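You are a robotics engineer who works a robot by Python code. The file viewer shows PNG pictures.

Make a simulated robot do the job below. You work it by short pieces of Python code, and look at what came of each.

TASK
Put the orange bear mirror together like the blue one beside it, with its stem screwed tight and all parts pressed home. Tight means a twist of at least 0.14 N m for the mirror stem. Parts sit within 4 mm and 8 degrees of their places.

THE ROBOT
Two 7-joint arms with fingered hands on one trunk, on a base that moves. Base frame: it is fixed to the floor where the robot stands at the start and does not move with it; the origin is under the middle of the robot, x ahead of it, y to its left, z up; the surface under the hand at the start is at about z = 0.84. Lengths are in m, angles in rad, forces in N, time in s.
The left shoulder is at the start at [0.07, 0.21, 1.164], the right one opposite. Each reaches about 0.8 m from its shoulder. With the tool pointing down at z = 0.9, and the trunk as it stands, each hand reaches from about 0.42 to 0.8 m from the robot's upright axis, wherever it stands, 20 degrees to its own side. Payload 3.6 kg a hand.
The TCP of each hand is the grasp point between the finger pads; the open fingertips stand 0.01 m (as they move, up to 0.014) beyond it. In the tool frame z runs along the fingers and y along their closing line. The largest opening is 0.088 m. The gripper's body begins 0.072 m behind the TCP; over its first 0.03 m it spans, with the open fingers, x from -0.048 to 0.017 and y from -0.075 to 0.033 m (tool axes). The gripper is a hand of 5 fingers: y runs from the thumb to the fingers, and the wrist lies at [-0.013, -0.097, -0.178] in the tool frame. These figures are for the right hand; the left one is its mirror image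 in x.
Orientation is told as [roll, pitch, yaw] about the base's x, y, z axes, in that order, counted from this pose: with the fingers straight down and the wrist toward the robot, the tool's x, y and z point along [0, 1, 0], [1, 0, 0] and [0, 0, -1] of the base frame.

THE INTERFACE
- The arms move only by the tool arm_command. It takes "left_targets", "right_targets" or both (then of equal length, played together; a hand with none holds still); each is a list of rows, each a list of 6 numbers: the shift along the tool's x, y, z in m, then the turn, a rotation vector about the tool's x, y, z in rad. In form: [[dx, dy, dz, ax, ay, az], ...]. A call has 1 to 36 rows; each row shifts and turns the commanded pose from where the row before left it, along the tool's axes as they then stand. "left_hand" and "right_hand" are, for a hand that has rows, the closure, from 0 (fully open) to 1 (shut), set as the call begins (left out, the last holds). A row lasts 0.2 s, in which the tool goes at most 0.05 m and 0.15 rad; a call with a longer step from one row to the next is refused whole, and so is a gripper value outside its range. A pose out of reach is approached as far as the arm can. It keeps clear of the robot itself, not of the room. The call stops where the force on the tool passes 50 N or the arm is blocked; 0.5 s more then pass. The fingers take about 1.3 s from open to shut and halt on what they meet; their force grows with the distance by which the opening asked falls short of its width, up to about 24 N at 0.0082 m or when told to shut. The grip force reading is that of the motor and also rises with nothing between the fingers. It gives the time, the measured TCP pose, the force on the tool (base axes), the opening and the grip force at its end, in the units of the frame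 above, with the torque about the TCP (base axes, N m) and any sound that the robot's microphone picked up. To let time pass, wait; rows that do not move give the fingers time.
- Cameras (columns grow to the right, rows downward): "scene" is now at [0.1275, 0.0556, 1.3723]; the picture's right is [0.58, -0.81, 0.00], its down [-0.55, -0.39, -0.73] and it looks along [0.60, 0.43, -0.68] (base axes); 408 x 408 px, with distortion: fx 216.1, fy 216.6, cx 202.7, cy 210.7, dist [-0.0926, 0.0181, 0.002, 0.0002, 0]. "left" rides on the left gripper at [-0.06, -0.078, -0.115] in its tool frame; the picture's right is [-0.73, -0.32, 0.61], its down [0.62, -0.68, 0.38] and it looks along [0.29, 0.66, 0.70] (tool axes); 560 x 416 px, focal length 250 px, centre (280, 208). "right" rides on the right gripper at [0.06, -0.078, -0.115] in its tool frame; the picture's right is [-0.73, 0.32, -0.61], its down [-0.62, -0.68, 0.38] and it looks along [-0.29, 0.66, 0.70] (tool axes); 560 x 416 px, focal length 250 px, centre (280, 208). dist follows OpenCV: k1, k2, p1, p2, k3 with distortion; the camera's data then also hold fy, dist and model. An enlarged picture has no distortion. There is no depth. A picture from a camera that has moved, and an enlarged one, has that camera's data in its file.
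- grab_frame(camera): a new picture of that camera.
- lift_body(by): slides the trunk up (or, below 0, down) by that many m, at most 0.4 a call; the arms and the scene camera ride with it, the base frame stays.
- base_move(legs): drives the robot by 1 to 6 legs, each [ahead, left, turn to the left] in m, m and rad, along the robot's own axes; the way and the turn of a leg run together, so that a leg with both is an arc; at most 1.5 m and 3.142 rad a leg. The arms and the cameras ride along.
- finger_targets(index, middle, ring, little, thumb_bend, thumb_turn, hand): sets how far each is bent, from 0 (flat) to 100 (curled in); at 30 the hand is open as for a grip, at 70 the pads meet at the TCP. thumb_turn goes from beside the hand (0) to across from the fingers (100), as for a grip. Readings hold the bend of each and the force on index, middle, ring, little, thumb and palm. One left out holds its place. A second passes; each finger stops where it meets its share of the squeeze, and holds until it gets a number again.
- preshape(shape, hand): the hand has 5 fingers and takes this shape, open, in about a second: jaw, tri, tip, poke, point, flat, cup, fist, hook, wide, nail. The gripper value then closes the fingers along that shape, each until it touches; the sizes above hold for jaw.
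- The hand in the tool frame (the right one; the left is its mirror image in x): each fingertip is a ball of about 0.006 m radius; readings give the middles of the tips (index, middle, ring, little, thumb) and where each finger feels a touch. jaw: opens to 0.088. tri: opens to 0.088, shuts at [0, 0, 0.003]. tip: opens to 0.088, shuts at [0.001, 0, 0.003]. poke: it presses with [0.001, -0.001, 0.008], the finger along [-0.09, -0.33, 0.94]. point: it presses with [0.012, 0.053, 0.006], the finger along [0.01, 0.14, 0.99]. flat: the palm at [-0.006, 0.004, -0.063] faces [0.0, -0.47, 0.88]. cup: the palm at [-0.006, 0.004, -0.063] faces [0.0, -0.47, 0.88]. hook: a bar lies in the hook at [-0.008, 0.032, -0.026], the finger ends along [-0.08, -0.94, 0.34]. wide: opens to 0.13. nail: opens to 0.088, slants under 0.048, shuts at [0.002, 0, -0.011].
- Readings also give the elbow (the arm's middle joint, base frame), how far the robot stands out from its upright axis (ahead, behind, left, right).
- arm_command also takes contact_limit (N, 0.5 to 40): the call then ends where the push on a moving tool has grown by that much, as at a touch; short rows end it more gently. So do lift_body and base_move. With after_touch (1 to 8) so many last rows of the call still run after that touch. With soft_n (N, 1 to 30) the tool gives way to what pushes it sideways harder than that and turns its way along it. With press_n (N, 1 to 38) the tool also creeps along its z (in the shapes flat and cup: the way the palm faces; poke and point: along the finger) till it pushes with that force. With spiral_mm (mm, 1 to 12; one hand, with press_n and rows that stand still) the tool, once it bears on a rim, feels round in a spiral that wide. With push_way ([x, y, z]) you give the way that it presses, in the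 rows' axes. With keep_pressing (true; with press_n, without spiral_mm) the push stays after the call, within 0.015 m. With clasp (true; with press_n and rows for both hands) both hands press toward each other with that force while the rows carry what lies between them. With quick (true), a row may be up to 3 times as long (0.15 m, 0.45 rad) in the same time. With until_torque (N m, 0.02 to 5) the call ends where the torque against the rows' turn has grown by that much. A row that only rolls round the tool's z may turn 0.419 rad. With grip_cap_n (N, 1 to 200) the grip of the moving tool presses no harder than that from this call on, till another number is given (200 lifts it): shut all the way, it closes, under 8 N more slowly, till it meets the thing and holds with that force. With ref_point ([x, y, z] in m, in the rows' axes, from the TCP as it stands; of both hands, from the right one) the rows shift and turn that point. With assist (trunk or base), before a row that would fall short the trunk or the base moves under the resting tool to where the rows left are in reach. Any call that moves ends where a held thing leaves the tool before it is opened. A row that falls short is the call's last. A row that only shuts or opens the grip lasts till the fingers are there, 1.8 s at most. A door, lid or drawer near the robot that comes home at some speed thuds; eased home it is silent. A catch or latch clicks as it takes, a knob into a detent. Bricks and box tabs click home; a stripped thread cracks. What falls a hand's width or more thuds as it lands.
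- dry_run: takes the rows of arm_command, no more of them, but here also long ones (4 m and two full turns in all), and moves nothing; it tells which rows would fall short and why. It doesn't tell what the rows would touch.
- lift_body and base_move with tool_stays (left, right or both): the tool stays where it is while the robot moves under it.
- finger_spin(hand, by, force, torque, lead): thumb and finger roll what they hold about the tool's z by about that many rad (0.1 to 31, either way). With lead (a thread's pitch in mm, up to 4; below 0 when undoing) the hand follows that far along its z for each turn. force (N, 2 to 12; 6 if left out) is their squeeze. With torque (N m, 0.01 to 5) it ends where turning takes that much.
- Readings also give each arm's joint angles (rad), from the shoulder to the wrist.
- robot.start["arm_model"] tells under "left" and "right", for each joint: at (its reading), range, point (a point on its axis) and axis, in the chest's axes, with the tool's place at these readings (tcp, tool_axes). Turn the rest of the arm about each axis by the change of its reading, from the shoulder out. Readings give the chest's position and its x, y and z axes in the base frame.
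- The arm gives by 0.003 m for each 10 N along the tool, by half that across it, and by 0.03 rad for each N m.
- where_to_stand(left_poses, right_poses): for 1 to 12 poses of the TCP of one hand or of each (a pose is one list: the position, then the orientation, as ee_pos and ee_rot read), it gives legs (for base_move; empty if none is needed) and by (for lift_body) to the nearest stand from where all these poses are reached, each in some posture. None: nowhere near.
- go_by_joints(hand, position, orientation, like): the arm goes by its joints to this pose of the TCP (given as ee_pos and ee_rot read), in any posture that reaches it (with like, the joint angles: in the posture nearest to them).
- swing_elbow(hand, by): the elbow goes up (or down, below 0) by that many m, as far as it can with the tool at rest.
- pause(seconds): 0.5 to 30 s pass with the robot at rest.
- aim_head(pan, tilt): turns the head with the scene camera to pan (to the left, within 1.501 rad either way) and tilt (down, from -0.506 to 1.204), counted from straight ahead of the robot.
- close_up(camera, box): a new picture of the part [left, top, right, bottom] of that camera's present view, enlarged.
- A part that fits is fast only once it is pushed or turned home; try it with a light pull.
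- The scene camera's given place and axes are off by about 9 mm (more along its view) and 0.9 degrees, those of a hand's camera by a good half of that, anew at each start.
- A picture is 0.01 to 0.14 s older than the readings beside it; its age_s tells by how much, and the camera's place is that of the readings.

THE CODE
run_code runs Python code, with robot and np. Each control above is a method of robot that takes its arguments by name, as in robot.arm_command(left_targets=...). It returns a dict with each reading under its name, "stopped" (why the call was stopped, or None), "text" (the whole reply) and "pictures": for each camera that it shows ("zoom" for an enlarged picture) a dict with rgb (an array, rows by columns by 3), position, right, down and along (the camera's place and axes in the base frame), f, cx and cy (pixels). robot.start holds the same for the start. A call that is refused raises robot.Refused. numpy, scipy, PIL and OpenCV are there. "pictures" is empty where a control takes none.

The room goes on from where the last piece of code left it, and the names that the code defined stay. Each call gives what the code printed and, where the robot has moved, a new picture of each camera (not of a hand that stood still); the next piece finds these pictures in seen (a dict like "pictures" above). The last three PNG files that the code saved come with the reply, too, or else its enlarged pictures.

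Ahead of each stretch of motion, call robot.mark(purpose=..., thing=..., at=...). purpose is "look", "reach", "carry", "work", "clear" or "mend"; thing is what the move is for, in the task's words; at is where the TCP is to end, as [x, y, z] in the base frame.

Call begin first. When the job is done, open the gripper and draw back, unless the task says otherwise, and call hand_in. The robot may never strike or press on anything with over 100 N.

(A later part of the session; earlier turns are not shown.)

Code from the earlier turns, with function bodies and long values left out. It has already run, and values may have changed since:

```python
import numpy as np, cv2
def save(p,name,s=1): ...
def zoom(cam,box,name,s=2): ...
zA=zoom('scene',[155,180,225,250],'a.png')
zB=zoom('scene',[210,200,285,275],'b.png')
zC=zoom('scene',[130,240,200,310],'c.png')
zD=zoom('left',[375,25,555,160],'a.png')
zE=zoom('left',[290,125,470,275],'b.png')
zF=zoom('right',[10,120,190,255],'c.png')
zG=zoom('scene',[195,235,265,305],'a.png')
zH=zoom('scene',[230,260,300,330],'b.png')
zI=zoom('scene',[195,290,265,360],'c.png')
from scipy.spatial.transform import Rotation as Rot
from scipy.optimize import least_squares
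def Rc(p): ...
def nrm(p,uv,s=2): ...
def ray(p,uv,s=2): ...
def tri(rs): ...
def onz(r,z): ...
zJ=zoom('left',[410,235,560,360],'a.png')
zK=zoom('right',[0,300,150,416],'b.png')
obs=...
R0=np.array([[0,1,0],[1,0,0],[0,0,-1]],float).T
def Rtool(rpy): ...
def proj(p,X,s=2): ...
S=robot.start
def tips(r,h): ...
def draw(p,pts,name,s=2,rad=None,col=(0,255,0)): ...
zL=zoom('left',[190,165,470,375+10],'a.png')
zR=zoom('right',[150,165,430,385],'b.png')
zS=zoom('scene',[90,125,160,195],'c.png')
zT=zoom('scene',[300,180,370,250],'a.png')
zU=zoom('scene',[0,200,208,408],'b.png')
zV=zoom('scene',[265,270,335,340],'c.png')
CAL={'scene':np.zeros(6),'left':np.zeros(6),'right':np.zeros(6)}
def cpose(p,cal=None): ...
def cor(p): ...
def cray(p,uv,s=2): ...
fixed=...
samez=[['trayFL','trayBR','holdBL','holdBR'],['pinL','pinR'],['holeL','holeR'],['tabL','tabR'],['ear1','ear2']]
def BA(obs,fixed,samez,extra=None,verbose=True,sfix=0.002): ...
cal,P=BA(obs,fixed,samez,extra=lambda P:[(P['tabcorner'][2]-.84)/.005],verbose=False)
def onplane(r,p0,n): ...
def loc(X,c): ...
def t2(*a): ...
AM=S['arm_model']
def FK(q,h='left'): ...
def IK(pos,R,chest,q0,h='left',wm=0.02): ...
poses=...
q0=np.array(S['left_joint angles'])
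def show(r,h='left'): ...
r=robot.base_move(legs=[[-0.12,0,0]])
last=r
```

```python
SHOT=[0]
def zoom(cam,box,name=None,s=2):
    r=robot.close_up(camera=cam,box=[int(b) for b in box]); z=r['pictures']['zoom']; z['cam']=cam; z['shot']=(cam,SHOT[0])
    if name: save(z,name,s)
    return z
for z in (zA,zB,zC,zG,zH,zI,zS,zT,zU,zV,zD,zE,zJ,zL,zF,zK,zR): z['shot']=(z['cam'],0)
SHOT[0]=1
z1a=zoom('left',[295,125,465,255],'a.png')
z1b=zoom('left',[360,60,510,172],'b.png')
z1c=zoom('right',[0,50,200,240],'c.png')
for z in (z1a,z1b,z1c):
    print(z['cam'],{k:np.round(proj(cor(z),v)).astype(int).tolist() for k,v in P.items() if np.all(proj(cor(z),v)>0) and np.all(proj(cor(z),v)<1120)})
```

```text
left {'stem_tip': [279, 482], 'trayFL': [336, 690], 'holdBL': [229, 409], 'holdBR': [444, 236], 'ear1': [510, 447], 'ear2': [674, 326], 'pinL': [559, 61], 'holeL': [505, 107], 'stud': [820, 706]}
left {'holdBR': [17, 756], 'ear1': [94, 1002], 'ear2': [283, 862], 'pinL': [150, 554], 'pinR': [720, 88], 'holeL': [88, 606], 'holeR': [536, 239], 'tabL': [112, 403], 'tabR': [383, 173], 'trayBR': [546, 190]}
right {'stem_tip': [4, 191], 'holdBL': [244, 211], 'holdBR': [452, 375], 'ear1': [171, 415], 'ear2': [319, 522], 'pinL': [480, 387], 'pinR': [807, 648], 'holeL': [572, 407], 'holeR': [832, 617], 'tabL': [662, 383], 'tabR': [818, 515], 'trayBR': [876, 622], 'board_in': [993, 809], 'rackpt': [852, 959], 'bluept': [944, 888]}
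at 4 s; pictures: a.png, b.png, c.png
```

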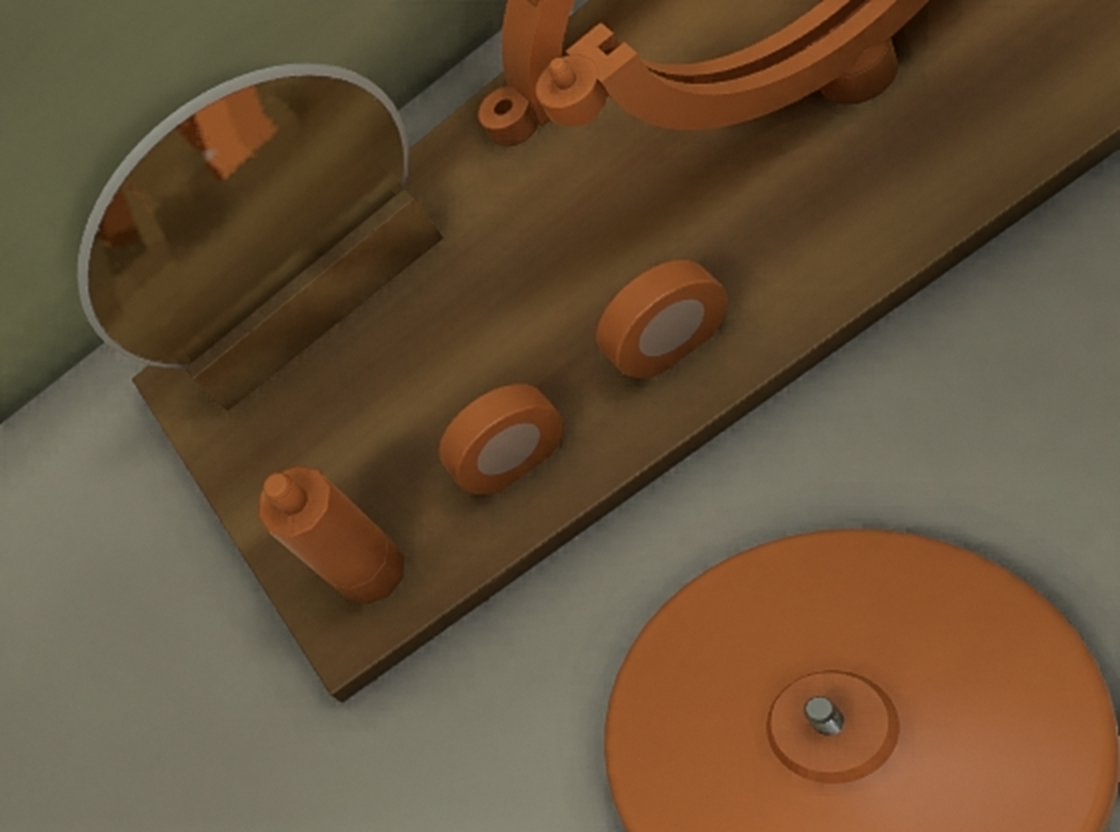

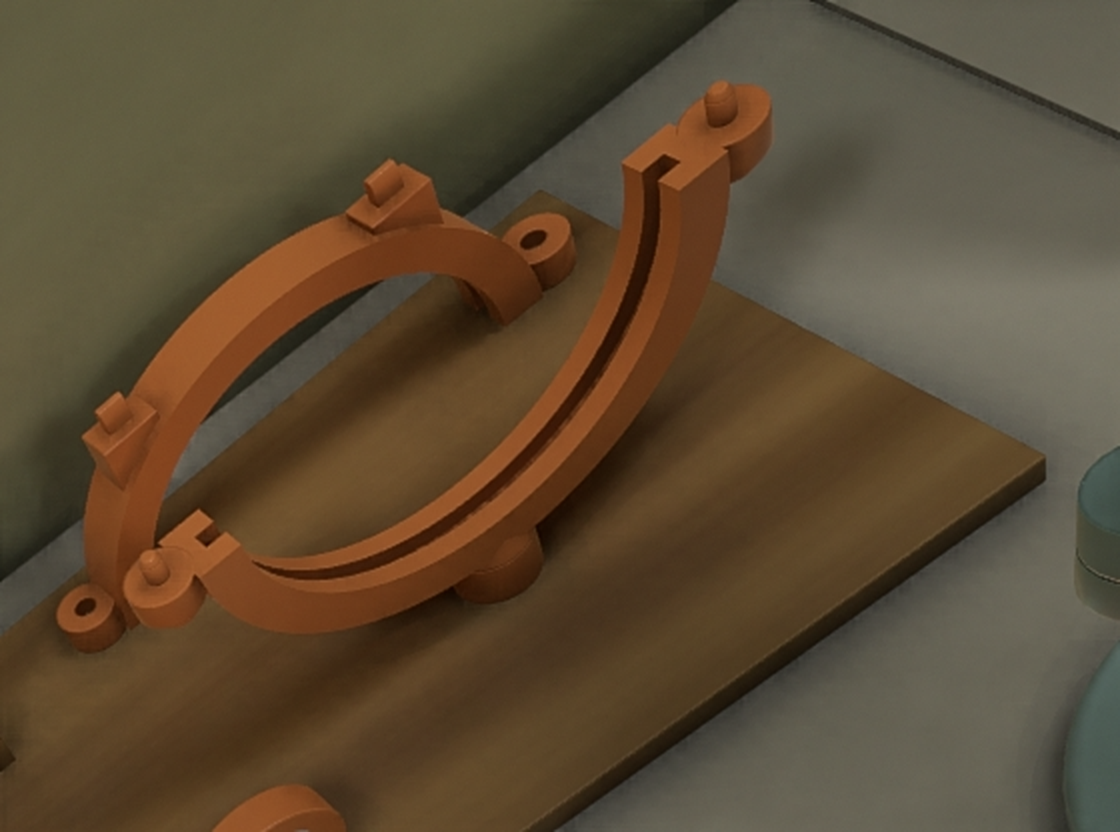

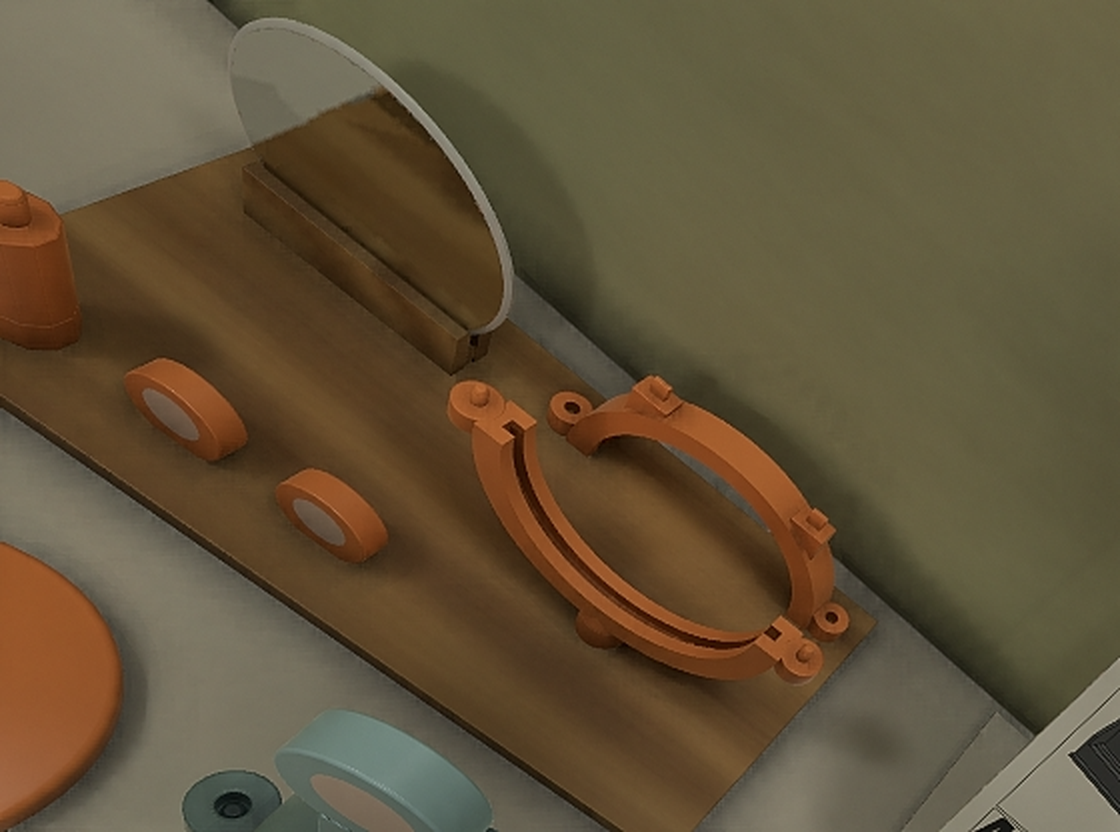

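```python
def add(z,d):
    for k,uv in d.items(): obs.setdefault(k,[]).append((z,uv))
add(z1a,{'stem_tip':(277,485),'trayFL':(336,693),'holdBL':(228,409),'holdBR':(441,237),'ear1':(508,449),'ear2':(671,327),'pinL':(558,64),'holeL':(503,107),'stud':(819,709)})
add(z1b,{'pinL':(150,556),'pinR':(719,88),'holeL':(85,607),'holeR':(533,238),'tabL':(110,403),'tabR':(381,172),'trayBR':(541,190),'trayFR':(1046,456)})
add(z1c,{'holdBL':(244,211),'holdBR':(452,374),'ear1':(171,415),'ear2':(318,522),'pinL':(479,388),'pinR':(806,649),'holeL':(572,407),'holeR':(832,617),'tabL':(661,384),'tabR':(817,516),'trayBR':(876,622)})
obs.pop('trayFR')
SHP={}
def cpose(p,cal=None,shp=None):
    c=(cal or CAL)[p['cam']]+(SHP if shp is None else shp).get(p.get('shot'),0); R=Rc(p)
    return np.array(p['position'])+R@c[:3], R@Rot.from_rotvec(c[3:]).as_matrix()
from scipy.sparse import lil_matrix
def BA(verbose=True,extra=None,sfix=0.002,st=.0004,sr=.0012):
    names=[n for n in obs if len(obs[n])>1]; cams=['scene','left','right']
    shots=sorted({p['shot'] for n in names for p,_ in obs[n]})
    X0=np.array([tri([cray(p,uv) for p,uv in obs[n]])[0] for n in names]); k0=18+6*len(shots)
    def unpack(x): return {c:x[6*i:6*i+6] for i,c in enumerate(cams)},dict(zip(shots,x[18:k0].reshape(-1,6))),dict(zip(names,x[k0:].reshape(-1,3)))
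    Rcs={}
    def res(x,rep=False):
        cal,shp,Q=unpack(x); r=[]; cp={}
        def G(p):
            k=p['shot']
            if k not in cp:
                if k not in Rcs: Rcs[k]=Rc(p)
                c=cal[p['cam']]+shp.get(k,0); R=Rcs[k]; cp[k]=(np.array(p['position'])+R@c[:3],R@cv2.Rodrigues(c[3:].copy())[0])
            return cp[k]
        for c in cams:
            k=1 if c=='scene' else .55
            r+=list(cal[c][:3]/(k*np.array([.006,.006,.009])))+list(cal[c][3:]/(k*.011))
        for k in shots: r+=list(shp[k][:3]/st)+list(shp[k][3:]/sr)
        for n in names:
            for p,uv in obs[n]:
                o,R=G(p); c=R.T@(Q[n]-o); e=(c[:2]/c[2]-nrm(p,uv))
                sg=np.hypot(1.5/(2*p['f']),0.0002/c[2]); r+=list(e/sg)
                if rep and np.linalg.norm(e/sg)>2.5: print('  res',n,p['shot'],e*c[2]*1000)
        for p,uv,X in fixed:
            o,R=G(p); c=R.T@(X-o); e=(c[:2]/c[2]-nrm(p,uv))*c[2]; r+=list(e/sfix)
        for g in samez:
            g=[n for n in g if n in Q]
            if len(g)<2: continue
            m=np.mean([Q[n][2] for n in g]); r+=[(Q[n][2]-m)/.0003 for n in g]
        if extra: r+=list(extra(Q))
        return np.array(r)
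    x0=np.concatenate([CAL[c] for c in cams]+[SHP.get(k,np.zeros(6)) for k in shots]+[X0.ravel()])
    s=least_squares(res,x0,loss='soft_l1',f_scale=2,x_scale=0.001,max_nfev=25)
    cal,shp,Q=unpack(s.x); CAL.update(cal); SHP.update(shp); P.update(Q)
    res(s.x,True)
    if verbose:
        C=np.sqrt(np.diag(np.linalg.pinv(s.jac.T@s.jac)))
        for i,c in enumerate(cams): print(c,cal[c],C[6*i:6*i+6])
        for k in shots: print(k,shp[k]*1000)
        for i,n in enumerate(names):
            if verbose is True or n in verbose: print(n,Q[n],C[k0+3*i:k0+3+3*i])
BA()
from scipy.spatial.transform import Slerp
def pose(r=None,h='left'):
    r=r or last; return np.array(r[h+'_ee_pos'],float),Rtool(r[h+'_ee_rot'])
def rows_to(wps,R1=None,h='left',step=0.035,rstep=0.10,blend=0.04,start=None,nmin=2):
    p0,Ra=start or pose(h=h); R1=Ra if R1 is None else R1
    W=[p0]+[np.array(w,float) for w in wps]; pts=[W[0]]
    for i in range(1,len(W)-1):
        a,b,c=W[i-1],W[i],W[i+1]; la,lc=np.linalg.norm(a-b),np.linalg.norm(c-b)
        s=b+(a-b)/la*min(blend,la*(.5 if i>1 else .7)); e=b+(c-b)/lc*min(blend,lc*(.5 if i<len(W)-2 else .7))
        for t in np.linspace(0,1,12): pts.append((1-t)**2*s+2*t*(1-t)*b+t*t*e)
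    pts.append(W[-1]); pts=np.array(pts); L=np.r_[0,np.cumsum(np.linalg.norm(np.diff(pts,axis=0),axis=1))]
    rv=Rot.from_matrix(Ra.T@R1).as_rotvec()
    n=int(min(36,max(nmin,np.ceil(1.4*max(L[-1]/step,np.linalg.norm(rv)/rstep)))))
    t=np.linspace(0,1,201); v=np.minimum(1,np.minimum(t,1-t)/.28+.05); u=np.r_[0,np.cumsum((v[1:]+v[:-1])/2)]; u/=u[-1]
    rows=[]; pp,Rp=p0,Ra
    for s in np.interp(np.arange(1,n+1)/n,t,u):
        p=np.array([np.interp(s*L[-1],L,pts[:,k]) for k in range(3)]) if L[-1]>1e-9 else p0; R=Ra@Rot.from_rotvec(rv*s).as_matrix()
        rows.append([float(x) for x in np.r_[Rp.T@(p-pp),Rot.from_matrix(Rp.T@R).as_rotvec()]]); pp,Rp=p,R
    return rows
def cmd(rows,h='left',hand=None,quiet=False,**kw):
    global last
    a={h+'_targets':rows}
    if hand is not None: a[h+'_hand']=float(hand)
    last=robot.arm_command(**a,**kw); SHOT[0]+=1
    if not quiet: show(last,h)
    return last
YAW=-0.026; RD=Rtool([0,0,YAW])
rw=rows_to([[.44,.39,1.06],[.459,.3895,.965]],RD); print(len(rw)); print(robot.dry_run(left_targets=rw)['text'])
```

```text
scene [ 0.0055  0.0017  0.0071 -0.0074  0.0088 -0.0085] [0.002  0.0017 0.0012 0.0038 0.0037 0.0027]
left [-0.0037  0.0001  0.0094  0.0037 -0.001   0.0029] [0.0011 0.0012 0.0016 0.0033 0.003  0.0024]
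right [ 0.0017 -0.0022 -0.0071  0.0082 -0.0019 -0.0035] [0.0011 0.0011 0.0016 0.0033 0.0033 0.0027]
('left', 0) [-0.0729  0.1247 -0.0767  0.0263 -0.5027 -0.3629]
('left', 1) [ 0.0254 -0.1239  0.1222  0.1128  0.4599  0.4799]
('right', 0) [-0.001  -0.0139 -0.002   0.3171  0.1129  0.0916]
('right', 1) [ 0.0251 -0.0162 -0.0356 -0.0484 -0.1868 -0.2255]
('scene', 0) [ 0.0221  0.0076  0.0131 -0.083   0.0977 -0.0945]
stem_tip [0.461  0.3909 0.921 ] [0.0017 0.0012 0.0023]
trayFL [0.4318 0.4248 0.8486] [0.0017 0.0014 0.0026]
holdBL [0.5567 0.399  0.8487] [0.0021 0.0014 0.0026]
holdBR [0.5546 0.2994 0.8486] [0.002  0.001  0.0026]
ear1 [0.4538 0.3313 0.8675] [0.0017 0.001  0.0023]
ear2 [0.4523 0.2712 0.8676] [0.0016 0.0009 0.0023]
pinL [0.4975 0.2511 0.9457] [0.0016 0.0008 0.0019]
pinR [0.4937 0.0997 0.9458] [0.0016 0.0007 0.0019]
holeL [0.5733 0.2547 0.8602] [0.002  0.0009 0.0025]
holeR [0.57   0.1024 0.8602] [0.002  0.001  0.0025]
tabL [0.5716 0.2215 0.9215] [0.0019 0.0008 0.0021]
tabR [0.5694 0.1359 0.9216] [0.0019 0.0008 0.0021]
trayBR [0.5925 0.0836 0.8485] [0.0022 0.0011 0.0026]
stud [0.3285 0.3159 0.8718] [0.0014 0.001  0.0022]
tabcorner [0.6489 0.5747 0.8361] [0.0059 0.0049 0.0064]
board_in [0.4759 0.0004 0.9627] [0.0018 0.001  0.0024]
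rackpt [ 0.4241 -0.0011  0.8754] [0.0017 0.0011 0.0028]
bluept [ 0.4524 -0.0081  0.9255] [0.0018 0.001  0.0025]
15
every row is in reach
left fingertips at the last pose, as now bent (base frame): [[0.508, 0.382, 0.964], [0.509, 0.396, 0.963], [0.51, 0.41, 0.966], [0.508, 0.423, 0.982], [0.409, 0.39, 0.965]]
at 4 s; pictures: scene
```

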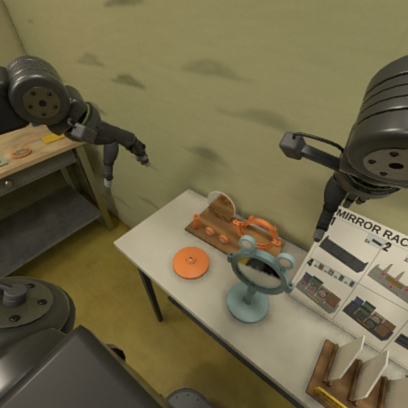

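```python
robot.mark(purpose='reach',thing='mirror stem',at=[0.461,0.391,0.90])
last=robot.preshape(shape='tip',hand='left'); print(last['left_fingertips'],last['left_bend'])
r=cmd(rows_to([[.45,.391,1.05],[.461,.391,.95]],RD),hand=0.4); print(r['left_fingertips'],r['left_bend'])
z2a=zoom('left',[230,170,470,350],'a.png')
print({k:np.round(proj(cor(z2a),v)).astype(int).tolist() for k,v in P.items() if np.all(proj(cor(z2a),v)>0) and np.all(proj(cor(z2a),v)<1120)})
```

```text
[[-0.0001, 0.0482, 0.0011], [0.0079, -0.0023, -0.0353], [0.0204, -0.0074, -0.0414], [0.0317, -0.0076, -0.0467], [-0.0002, -0.0501, 0.0009]] [31.0, 90.0, 92.0, 92.0, 33.0, 97.0]
t 9.2 stop None | pos [0.4587 0.3887 0.9512] rot [0.0, 0.001, -0.022] F [-0.4, -0.4, -0.4] M [-0.03, 0.01, 0.03] gap 0.0528 grip 0.1 elbow [0.076, 0.4552, 1.1284]
[[-0.0003, 0.0324, 0.0031], [0.0083, -0.0036, -0.04], [0.0212, -0.0063, -0.0459], [0.0297, -0.006, -0.0514], [0.0001, -0.0334, 0.0031]] [46.0, 93.0, 95.0, 96.0, 45.0, 99.0]
{'stem_tip': [386, 473], 'trayFL': [525, 808], 'holdBL': [345, 223], 'ear1': [875, 363]}
at 9 s; pictures: scene, left, a.png
```

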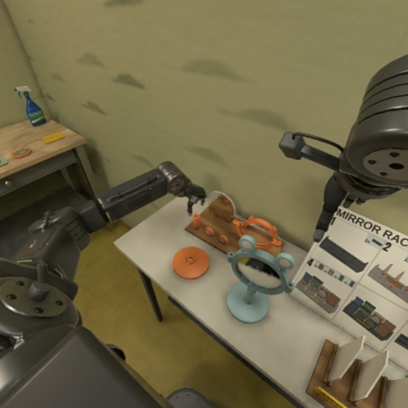

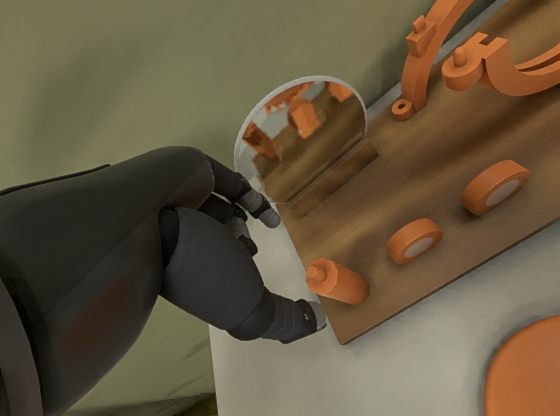

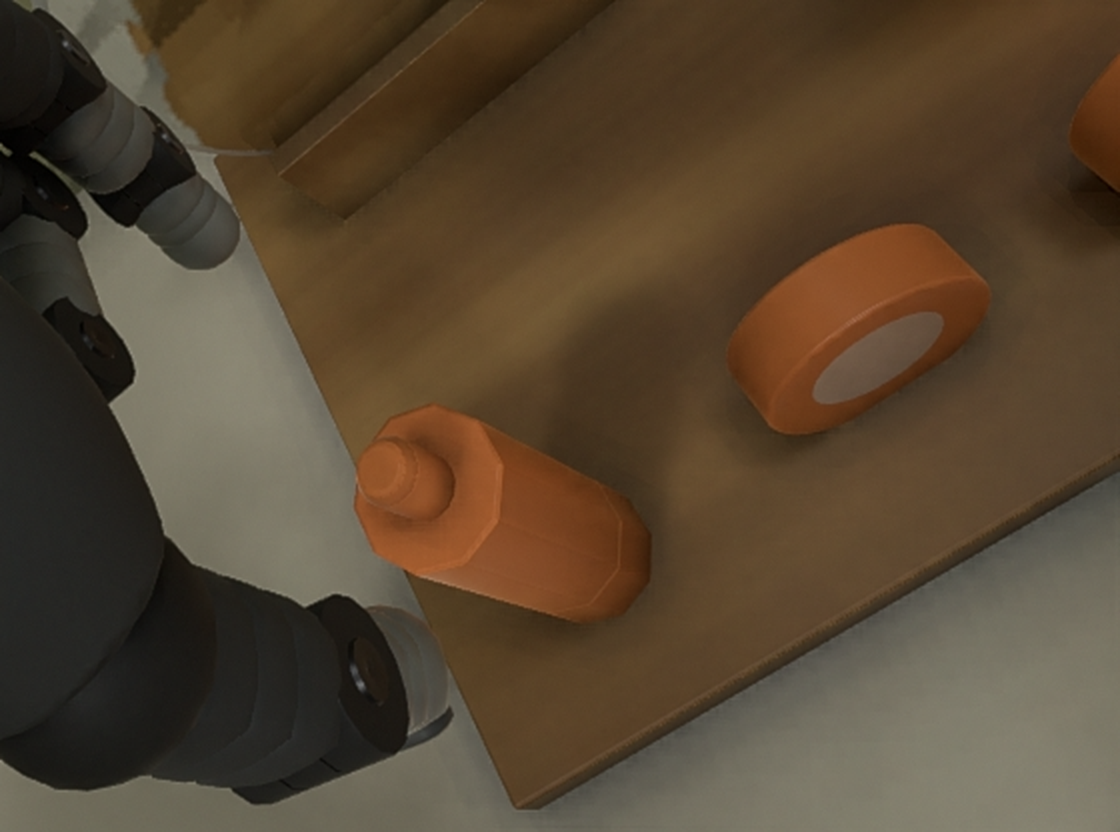

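```python
def pred(z): print({k:np.round(proj(cor(z),v)).astype(int).tolist() for k,v in P.items() if np.all(proj(cor(z),v)>0) and np.all(proj(cor(z),v)<1120)})
z2b=zoom('left',[370,0,540,126],'a.png'); pred(z2b)
z2c=zoom('left',[370,140,540,266],'b.png'); pred(z2c)
z2d=zoom('left',[220,60,410,230],'c.png'); pred(z2d)
```

```text
{'holdBR': [56, 1034], 'pinL': [583, 348], 'holeL': [203, 713], 'tabL': [314, 150]}
{'holdBR': [56, 112], 'ear1': [317, 716], 'ear2': [860, 361]}
{'stem_tip': [547, 1040], 'holdBL': [504, 774], 'holdBR': [871, 474], 'ear1': [1065, 923], 'holeL': [980, 236], 'tabcorner': [6, 934]}
at 9 s; pictures: a.png, b.png, c.png
```

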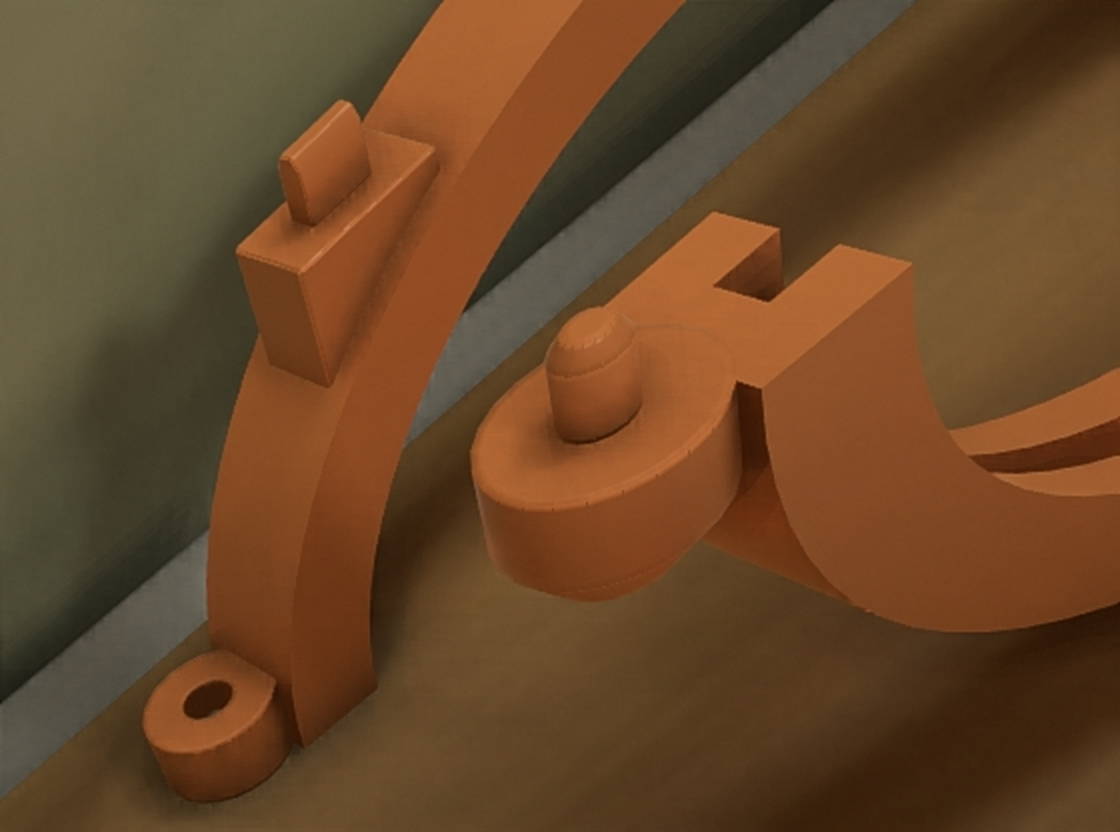

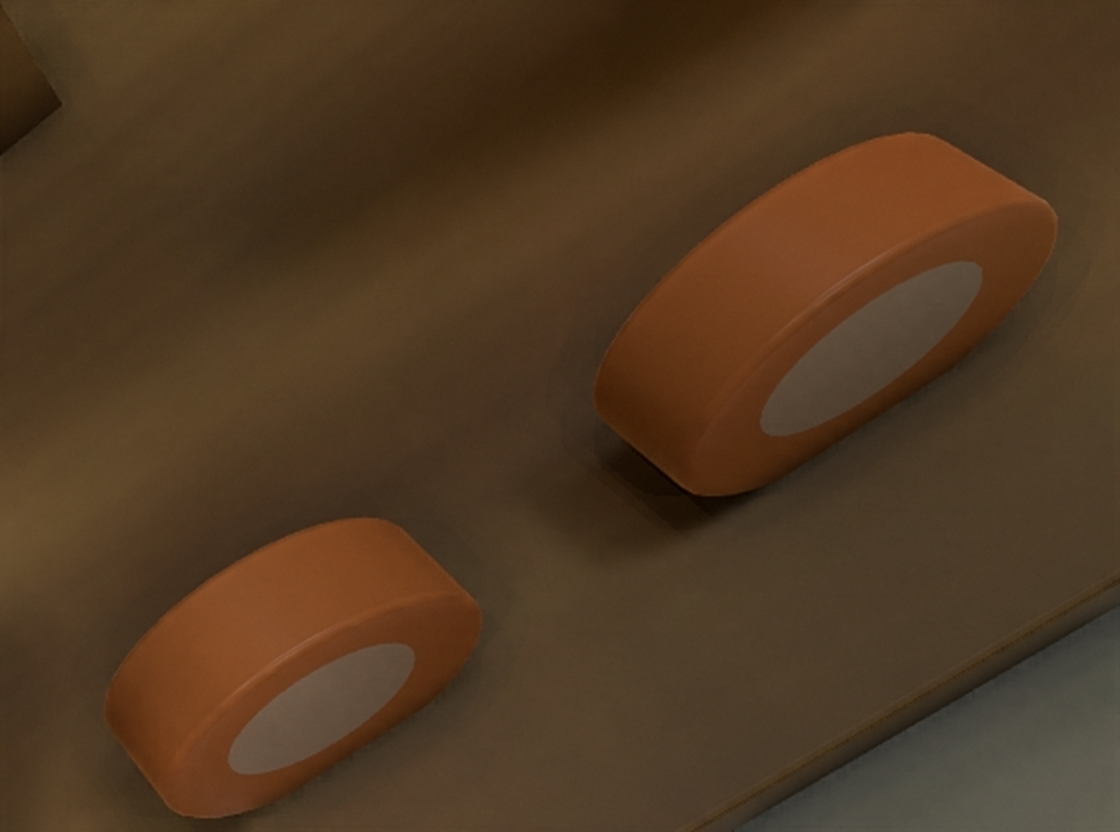

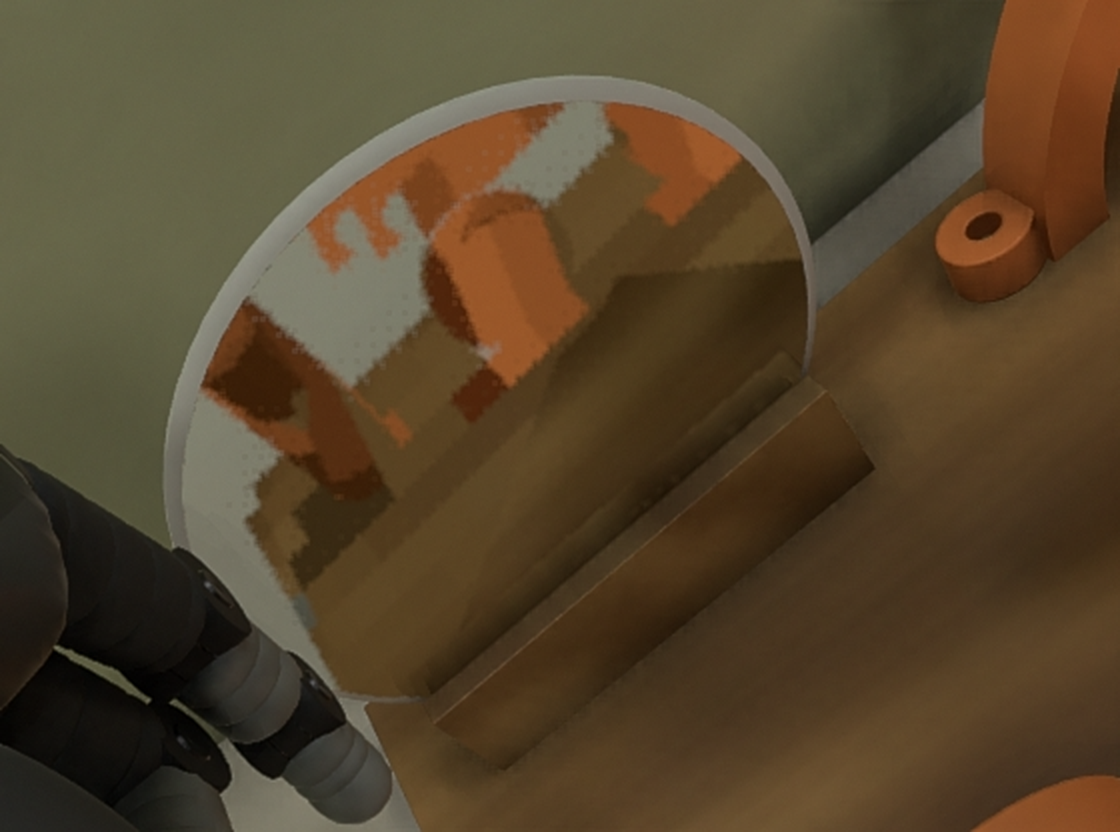

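```python
add(z2a,{'stem_tip':(383,466),'trayFL':(514,804),'holdBL':(345,219)})
add(z2b,{'pinL':(588,324),'holeL':(208,698),'tabL':(314,130)})
add(z2c,{'holdBR':(61,103),'ear1':(322,708),'ear2':(871,349)})
fixed.append((z2a,(201,229),tips(last,'left')[0]))
BA()
o8=[(432,406),(484,424),(503,466),(497,522),(466,563),(416,574),(374,553),(355,506),(359,461),(388,419)]
zt=P['stem_tip'][2]-.012
V=np.array([onz(cray(z2a,uv),zt) for uv in o8]); c=V.mean(0); print(c); 
for v in V: d=v-P['stem_tip']; print(np.round(np.hypot(d[0],d[1])*1000,1),np.round(np.degrees(np.arctan2(d[1],d[0]))))
```

```text
res trayFL ('left', 2) [1.0094 0.1312]
scene [ 0.0052  0.002   0.0074 -0.006   0.0093 -0.0082] [0.0019 0.0015 0.0012 0.003  0.0033 0.0026]
left [-0.0031  0.0009  0.0096  0.0065 -0.0017  0.0022] [0.0008 0.0008 0.0015 0.0022 0.002  0.0023]
right [ 0.0016 -0.0022 -0.0076  0.0082 -0.0014 -0.0032] [0.0011 0.0011 0.0015 0.0029 0.003  0.0025]
('left', 0) [-0.1843 -0.021  -0.278   0.62   -0.1041 -0.2711]
('left', 1) [ 0.0289 -0.1708  0.1998  0.2687  0.5686  0.8686]
('left', 2) [ 0.1102  0.2077  0.1149 -0.6662 -0.5281 -0.4722]
('right', 0) [ 0.0028 -0.0011 -0.0241  0.3132  0.0391  0.0571]
('right', 1) [ 0.0199 -0.0293 -0.0154 -0.0433 -0.0952 -0.1799]
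('scene', 0) [ 0.0213  0.009   0.0135 -0.0691  0.1024 -0.0915]
stem_tip [0.4605 0.39   0.9225] [0.0013 0.0009 0.0017]
trayFL [0.4319 0.4242 0.8506] [0.0013 0.001  0.0016]
holdBL [0.5557 0.398  0.8507] [0.0015 0.0009 0.0016]
holdBR [0.5534 0.2987 0.8507] [0.0014 0.0008 0.0016]
ear1 [0.4531 0.3306 0.8695] [0.0012 0.0008 0.0016]
ear2 [0.4515 0.2708 0.8696] [0.0012 0.0008 0.0015]
pinL [0.4969 0.2508 0.947 ] [0.0012 0.0007 0.0014]
pinR [0.493  0.0998 0.9471] [0.0013 0.0007 0.0014]
holeL [0.5721 0.2541 0.8626] [0.0014 0.0008 0.0016]
holeR [0.5687 0.1025 0.8625] [0.0015 0.0008 0.0016]
tabL [0.5708 0.2213 0.9232] [0.0014 0.0007 0.0014]
tabR [0.5683 0.1359 0.9233] [0.0014 0.0007 0.0015]
trayBR [0.5914 0.0837 0.8506] [0.0016 0.0009 0.0016]
stud [0.3286 0.3156 0.8731] [0.0011 0.0009 0.0017]
tabcorner [0.6461 0.5714 0.8403] [0.0045 0.0036 0.0047]
board_in [0.4754 0.0008 0.9637] [0.0016 0.0008 0.0021]
rackpt [ 0.4236 -0.0006  0.8768] [0.0015 0.0009 0.0024]
bluept [ 0.4519 -0.0077  0.9266] [0.0016 0.0009 0.0022]
[0.46   0.3903 0.9105]
11.5 -36.0
12.4 -81.0
12.4 -113.0
12.6 -148.0
12.9 179.0
12.6 142.0
12.7 107.0
12.3 71.0
12.3 39.0
12.1 2.0
at 9 s; pictures: none, as the robot has not moved
```

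```python
RS=Rtool([0,0,-0.35])
r=cmd(rows_to([[.4603,.3902,.902]],RS,step=.015,rstep=.08),hand=0.5); print(r['left_fingertips'])
z3a=zoom('left',[200,170,420,335],'a.png'); pred(z3a)
draw(cor(z3a),list(tips(r,'left')[[0,4]])+[P['stem_tip']],'a.png',rad=.006)
```

```text
t 10.8 stop None | pos [0.4621 0.3915 0.9016] rot [-0.001, 0.001, -0.355] F [-0.6, -0.4, 0.6] M [0.02, -0.01, -0.01] gap 0.0433 grip 0.0 elbow [0.0817, 0.4464, 1.1109]
[[0.0005, 0.0288, 0.0032], [0.0082, -0.0033, -0.0387], [0.0212, -0.0063, -0.0459], [0.0297, -0.006, -0.0514], [0.0005, -0.0288, 0.0024]]
{'stem_tip': [325, 384], 'trayFL': [671, 902], 'holdBL': [295, 262], 'ear1': [921, 139]}
at 11 s; pictures: scene, left, a.png
```

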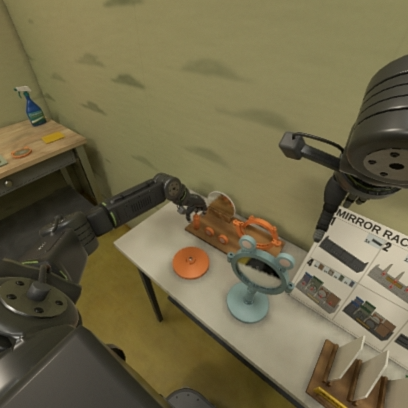

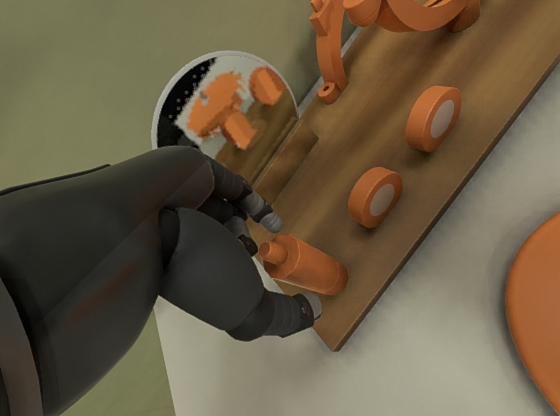

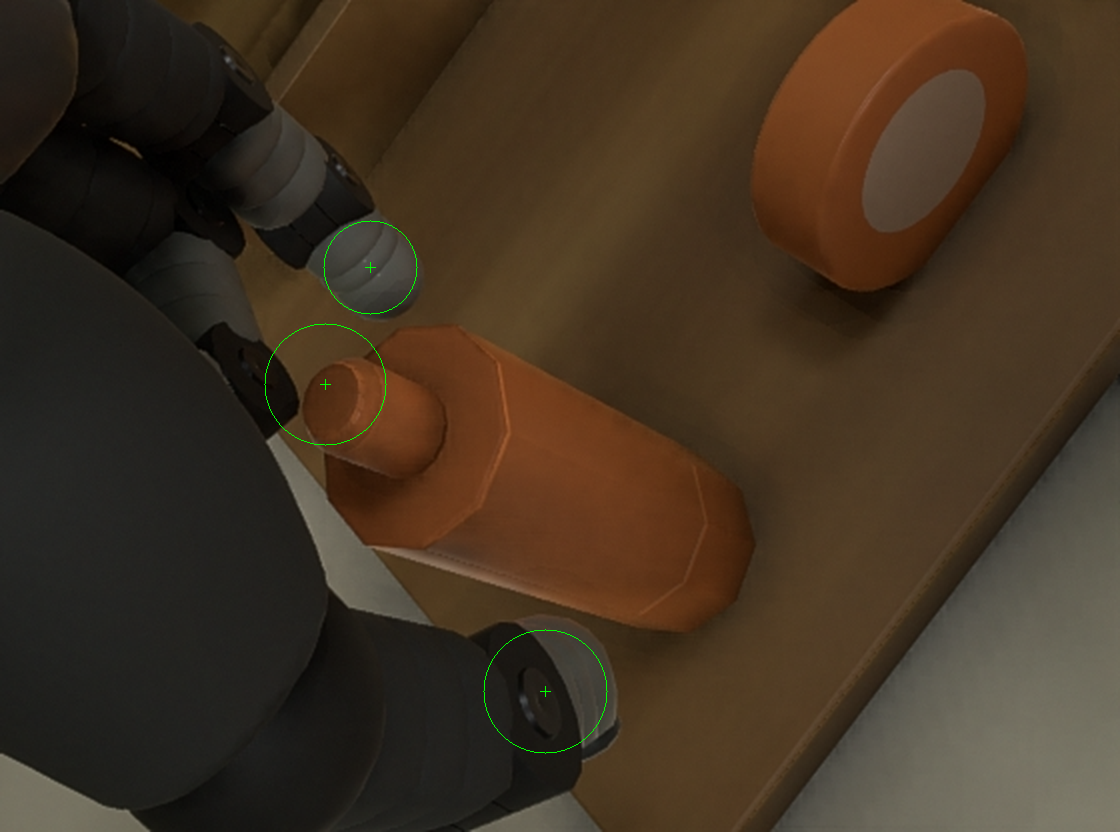

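```python
def tcp_from(z):
    # tool pose from nominal hand camera pose
    Rm=Rtool(S['left_ee_rot']).T@Rc(S['pictures']['left']); tm=Rtool(S['left_ee_rot']).T@(S['pictures']['left']['position']-np.array(S['left_ee_pos']))
    R=Rc(z)@Rm.T; return np.array(z['position'])-R@tm, Rot.from_matrix(R@R0.T).as_euler('xyz')
for z in (z1a,z2a,z2b,z3a): print(tcp_from(z))
z3b=zoom('left',[280,0,500,165],'b.png'); pred(z3b)
z3c=zoom('left',[290,260,440,372],'c.png'); pred(z3c)
```

```text
(array([0.2298, 0.3926, 1.2213]), array([-0.0036,  0.0019, -0.0011]))
(array([0.4607, 0.388 , 0.953 ]), array([-0.0046,  0.0014, -0.0236]))
(array([0.4607, 0.388 , 0.953 ]), array([-0.0046,  0.0014, -0.0236]))
(array([0.4617, 0.3911, 0.9016]), array([-0.0031, -0.0003, -0.3542]))
{'holdBR': [196, 690], 'ear1': [517, 996], 'ear2': [823, 584], 'holeL': [234, 438]}
{'trayFL': [314, 660]}
at 11 s; pictures: b.png, c.png
```

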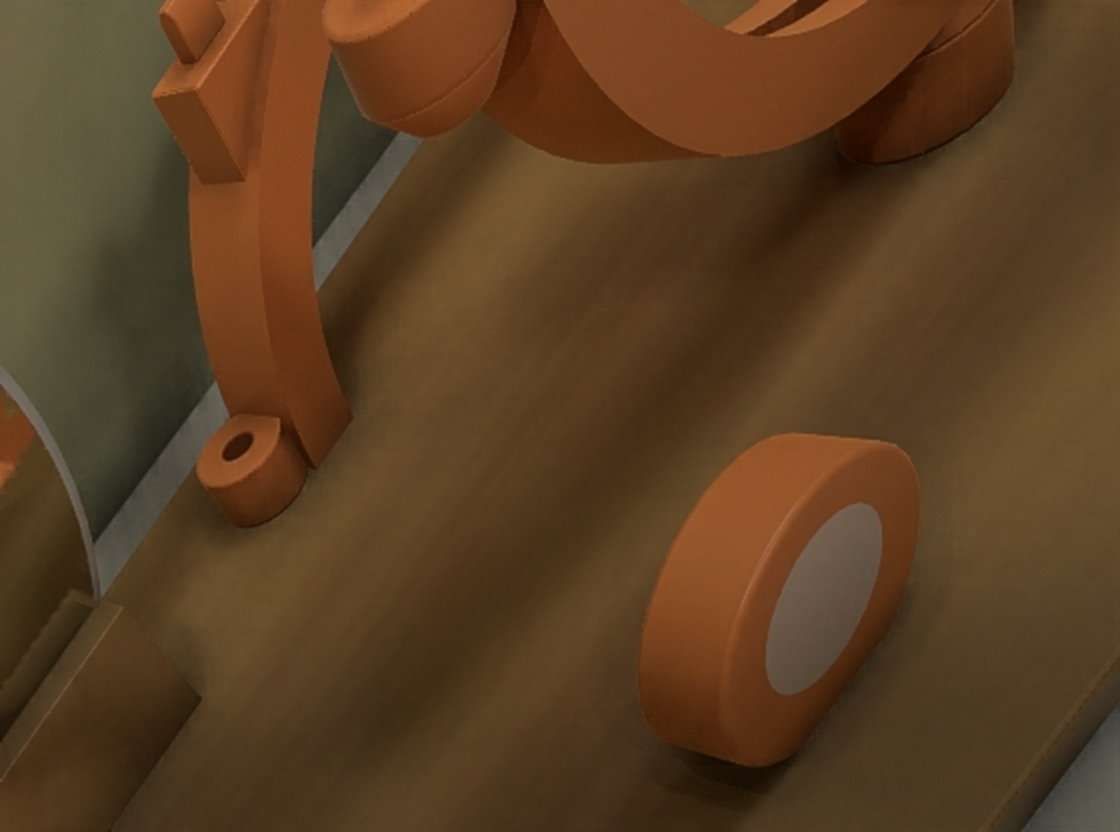

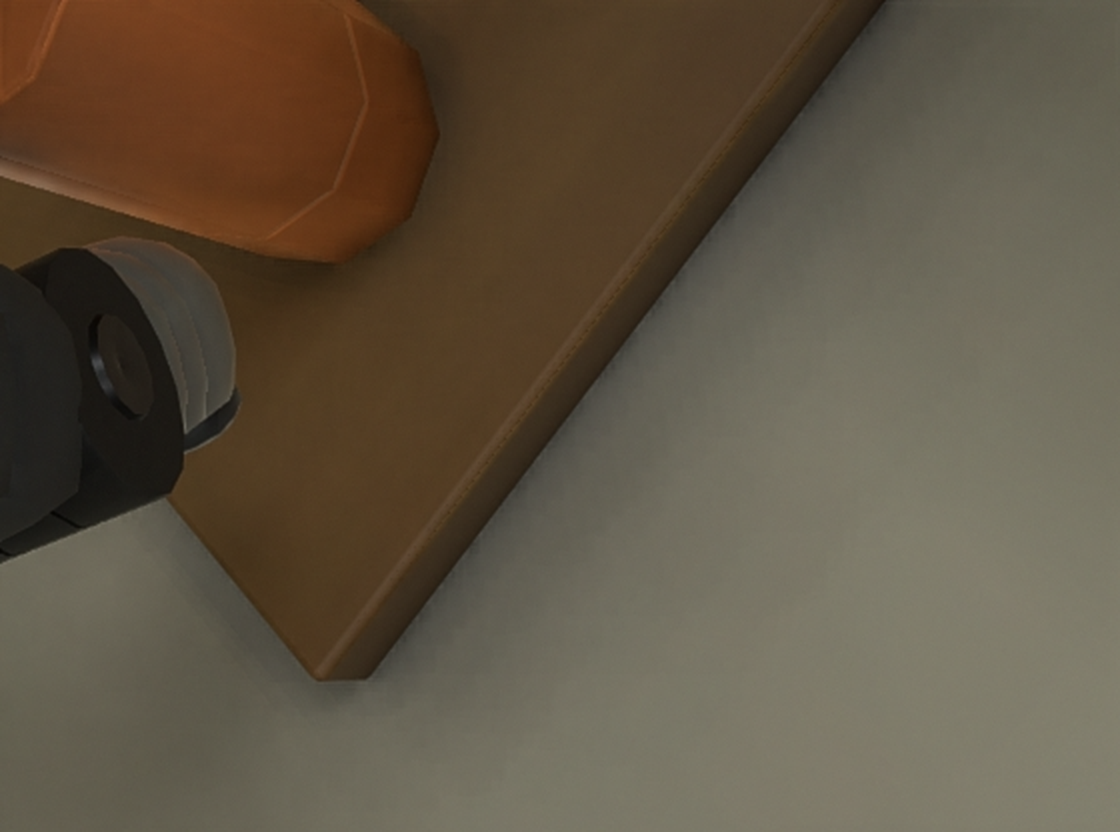

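```python
MS=[]
def msample(pos,rot,z,mirror=False):
    R=Rtool(rot); Rm=R.T@Rc(z); tm=R.T@(np.array(z['position'])-np.array(pos))
    if mirror: M=np.diag([-1.,1,1]); Rm=M@Rm@M; tm=M@tm
    MS.append((Rm,tm))
msample(S['left_ee_pos'],S['left_ee_rot'],S['pictures']['left']); msample(S['right_ee_pos'],S['right_ee_rot'],S['pictures']['right'],True)
msample([0.2281,0.3924,1.2211],[-0.002,0.003,-0.002],z1a); msample([0.3161,0.0288,1.239],[0,.002,-.004],z1c,True)
msample([0.4587,0.3887,0.9512],[0,.001,-.022],z2a); msample([0.4621,0.3915,0.9016],[-.001,.001,-.355],z3a)
RM=Rot.from_matrix([m[0] for m in MS]).mean().as_matrix(); TM=np.mean([m[1] for m in MS],0); print(RM.T,TM)
for m in MS: print(Rot.from_matrix(RM.T@m[0]).as_rotvec()*1000,(m[1]-TM)*1000)
TM=np.array([-.06,-.078,-.115])
# fingertip observations of the left camera, in the tool frame
ft=np.array(S['left_fingertips'])
fixT=[(zL,(329,121),ft[0],.001),(zL,(277,171),ft[1],.001),(zL,(213,206),ft[2],.001),(zL,(555,715),ft[4],.003),(z2a,(201,229),np.array([-0.0003,0.0324,0.0031]),.0008),(z3a,(377,274),np.array([0.0005,0.0288,0.0032]),.0008),(z3a,(553,690),np.array([0.0005,-0.0288,0.0024]),.0015)]
fixed=[f for f in fixed if f[0]['cam']!='left']
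import inspect
def BA(verbose=True,extra=None,sfix=0.002,st=.0007,sr=.0016):
    names=[n for n in obs if len(obs[n])>1]; cams=['scene','left','right']
    shots=sorted({p['shot'] for n in names for p,_ in obs[n]})
    X0=np.array([P[n] if n in P else tri([cray(p,uv) for p,uv in obs[n]])[0] for n in names]); k0=18+6*len(shots)
    ob=[(i,shots.index(p['shot']),nrm(p,uv),p['f']) for i,n in enumerate(names) for p,uv in obs[n]]
    oi=np.array([o[0] for o in ob]); os_=np.array([o[1] for o in ob]); on=np.array([o[2] for o in ob]); of=np.array([o[3] for o in ob])
    rep={p['shot']:p for n in names for p,_ in obs[n]}; R_=np.array([Rc(rep[k]) for k in shots]); O_=np.array([rep[k]['position'] for k in shots]); ci=np.array([cams.index(k[0]) for k in shots])
    def res(x,report=False):
        cal=x[:18].reshape(3,6); shp=x[18:k0].reshape(-1,6); Q=x[k0:].reshape(-1,3); c=cal[ci]+shp
        O=O_+np.einsum('nij,nj->ni',R_,c[:,:3]); R=R_@Rot.from_rotvec(c[:,3:]).as_matrix()
        cc=np.einsum('nji,nj->ni',R[os_],Q[oi]-O[os_]); e=cc[:,:2]/cc[:,2:]-on; sg=np.hypot(1.5/(2*of),.0002/cc[:,2]); E=e/sg[:,None]
        if report:
            for j in np.where(np.linalg.norm(E,axis=1)>2.5)[0]: print('  res',names[oi[j]],shots[os_[j]],e[j]*cc[j,2]*1000)
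        r=[E.ravel(),(cal/(np.array([1,.55,.55])[:,None]*np.array([.006,.006,.009,.011,.011,.011]))).ravel(),(shp/np.array([st]*3+[sr]*3)).ravel()]
        for p,uv,X in fixed:
            k=shots.index(p['shot']); v=R[k].T@(X-O[k]); r.append((v[:2]/v[2]-nrm(p,uv))*v[2]/sfix)
        Rl=RM@cv2.Rodrigues(cal[1,3:].copy())[0]; tl_=TM+RM@cal[1,:3]
        for p,uv,X,s_ in fixT:
            v=Rl.T@(X-tl_); r.append((v[:2]/v[2]-nrm(p,uv))*v[2]/s_)
        for g in samez:
            zz=np.array([Q[names.index(n),2] for n in g if n in names])
            if len(zz)>1: r.append((zz-zz.mean())/.0003)
        if extra: r.append(np.array(extra(dict(zip(names,Q)))))
        return np.concatenate(r)
    x0=np.concatenate([CAL[c] for c in cams]+[SHP.get(k,np.zeros(6)) for k in shots]+[X0.ravel()])
    s=least_squares(res,x0,loss='soft_l1',f_scale=2,x_scale=0.001,max_nfev=30); x=s.x
    for i,c in enumerate(cams): CAL[c]=x[6*i:6*i+6]
    SHP.update(dict(zip(shots,x[18:k0].reshape(-1,6)))); P.update(dict(zip(names,x[k0:].reshape(-1,3)))); res(x,True)
    if verbose:
        C=np.sqrt(np.diag(np.linalg.pinv(s.jac.T@s.jac))); print('left',CAL['left'],C[6:12]); print(shots[-1],[ (k,np.round(SHP[k]*1000,1)) for k in shots if k[0]=='left'][-1])
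        for i,n in enumerate(names):
            if verbose is True or n in verbose: print(n,P[n],C[k0+3*i:k0+3+3*i])
def mount(): c=CAL['left']; return TM+RM@c[:3], RM@Rot.from_rotvec(c[3:]).as_matrix()
def toolpose(z):
    o,R=cpose(z); t,Rm=mount(); Rt=R@Rm.T; return o-Rt@t,Rt
def rpy(R): return Rot.from_matrix(R@R0.T).as_euler('xyz')
def tray_(z,uv):
    t,Rm=mount(); n=nrm(z,uv); d=Rm@np.r_[n,1]; return t,d/np.linalg.norm(d)
obs['trayFL']=[o for o in obs['trayFL']]
add(z3a,{'stem_tip':(331,398),'ear1':(924,150)})
add(z3b,{'holdBR':(201,698),'ear2':(824,597),'holeL':(237,447),'footLo':(316,469),'footLi':(353,418),'padLof':(195,91),'padLob':(153,97),'holdTR':(121,605)})
add(z3c,{'trayFL':(318,676)})
add(z2b,{'footLo':(304,747),'footLi':(378,688),'padLof':(300,273),'padLob':(237,253),'lowLif':(912,264),'lowLib':(714,212)})
add(z2d,{'holdTR':(824,391)}); add(zD,{'padLof':(139,564),'padLob':(110,539),'lowLif':(335,662),'lowLib':(277,621)}); add(zF,{'footLo':(464,225),'footLi':(511,257),'lowLif':(219,248),'lowLib':(313,196),'holdTR':(218,26)})
samez[0]+=['footLo','footLi']; samez.append(['padLof','padLob']); samez.append(['lowLif','lowLib'])
BA()
for z in (z2a,z3a): p,R=toolpose(z); print(p,rpy(R),'stem in tool',R.T@(P['stem_tip']-p))
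```

```text
[[-0.7264 -0.3227  0.6069]
 [ 0.6233 -0.6814  0.3837]
 [ 0.2897  0.6569  0.6961]] [-0.0604 -0.0779 -0.1149]
[-1.0489 -0.488   1.425 ] [-0.0221 -1.0774  1.1925]
[-0.0962 -2.7707 -0.1788] [-0.1697 -0.1844 -0.6861]
[-0.2514 -0.4554 -0.5454] [0.3232 0.5135 0.9446]
[0.1813 0.4189 0.4937] [ 0.2107  1.2618 -1.6539]
[ 1.1139  3.4681 -0.3555] [-0.0006  0.9308 -0.9301]
[ 0.1014 -0.173  -0.839 ] [-0.3415 -1.4445  1.133 ]
  res trayFL ('left', 2) [0.8282 0.1652]
  res holdBR ('scene', 0) [-1.0966  0.419 ]
left [-0.0022  0.0007  0.0096  0.0036 -0.0016  0.0005] [0.0005 0.0006 0.0015 0.0025 0.0022 0.0022]
('scene', 0) (('left', 3), array([-0.3, -0.6, -0.1,  0.8, -0.3, -0.4]))
stem_tip [0.46   0.3902 0.921 ] [0.0013 0.0007 0.0015]
trayFL [0.4311 0.4245 0.8489] [0.0013 0.0008 0.0015]
holdBL [0.5551 0.3983 0.849 ] [0.0015 0.0008 0.0015]
holdBR [0.553  0.2988 0.849 ] [0.0014 0.0007 0.0015]
ear1 [0.4525 0.3305 0.8682] [0.0012 0.0006 0.0015]
ear2 [0.4512 0.2707 0.8682] [0.0012 0.0006 0.0014]
pinL [0.4966 0.2509 0.9458] [0.0012 0.0005 0.0013]
pinR [0.4931 0.0997 0.9459] [0.0013 0.0006 0.0013]
holeL [0.5719 0.2543 0.8609] [0.0014 0.0007 0.0015]
holeR [0.569  0.1025 0.8608] [0.0015 0.0008 0.0015]
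tabL [0.5707 0.2215 0.9217] [0.0014 0.0006 0.0014]
tabR [0.5685 0.1359 0.9218] [0.0014 0.0007 0.0014]
trayBR [0.5917 0.0836 0.8489] [0.0016 0.0008 0.0015]
stud [0.3277 0.3152 0.8723] [0.0011 0.0007 0.0017]
tabcorner [0.6465 0.5734 0.8369] [0.0045 0.0037 0.0047]
board_in [0.4754 0.0005 0.9631] [0.0016 0.0008 0.0021]
rackpt [ 0.4236 -0.0011  0.8759] [0.0015 0.0009 0.0023]
bluept [ 0.452  -0.0081  0.9259] [0.0016 0.0008 0.0022]
footLo [0.563  0.2484 0.849 ] [0.0014 0.0007 0.0015]
footLi [0.563  0.2364 0.8488] [0.0014 0.0007 0.0015]
padLof [0.5654 0.2305 0.9123] [0.0015 0.0008 0.0014]
padLob [0.577  0.23   0.9122] [0.0015 0.0008 0.0014]
holdTR [0.553  0.2988 0.8764] [0.0014 0.0007 0.0015]
lowLif [0.4875 0.2333 0.9367] [0.0012 0.0006 0.0013]
lowLib [0.5053 0.2328 0.9367] [0.0012 0.0006 0.0013]
[0.4593 0.3885 0.951 ] [-0.0023  0.0024 -0.0221] stem in tool [0.0018 0.0007 0.0301]
[0.461  0.3909 0.9009] [-0.0018 -0.0003 -0.3544] stem in tool [-0.001  -0.0007 -0.02  ]
at 11 s; pictures: none, as the robot has not moved
```

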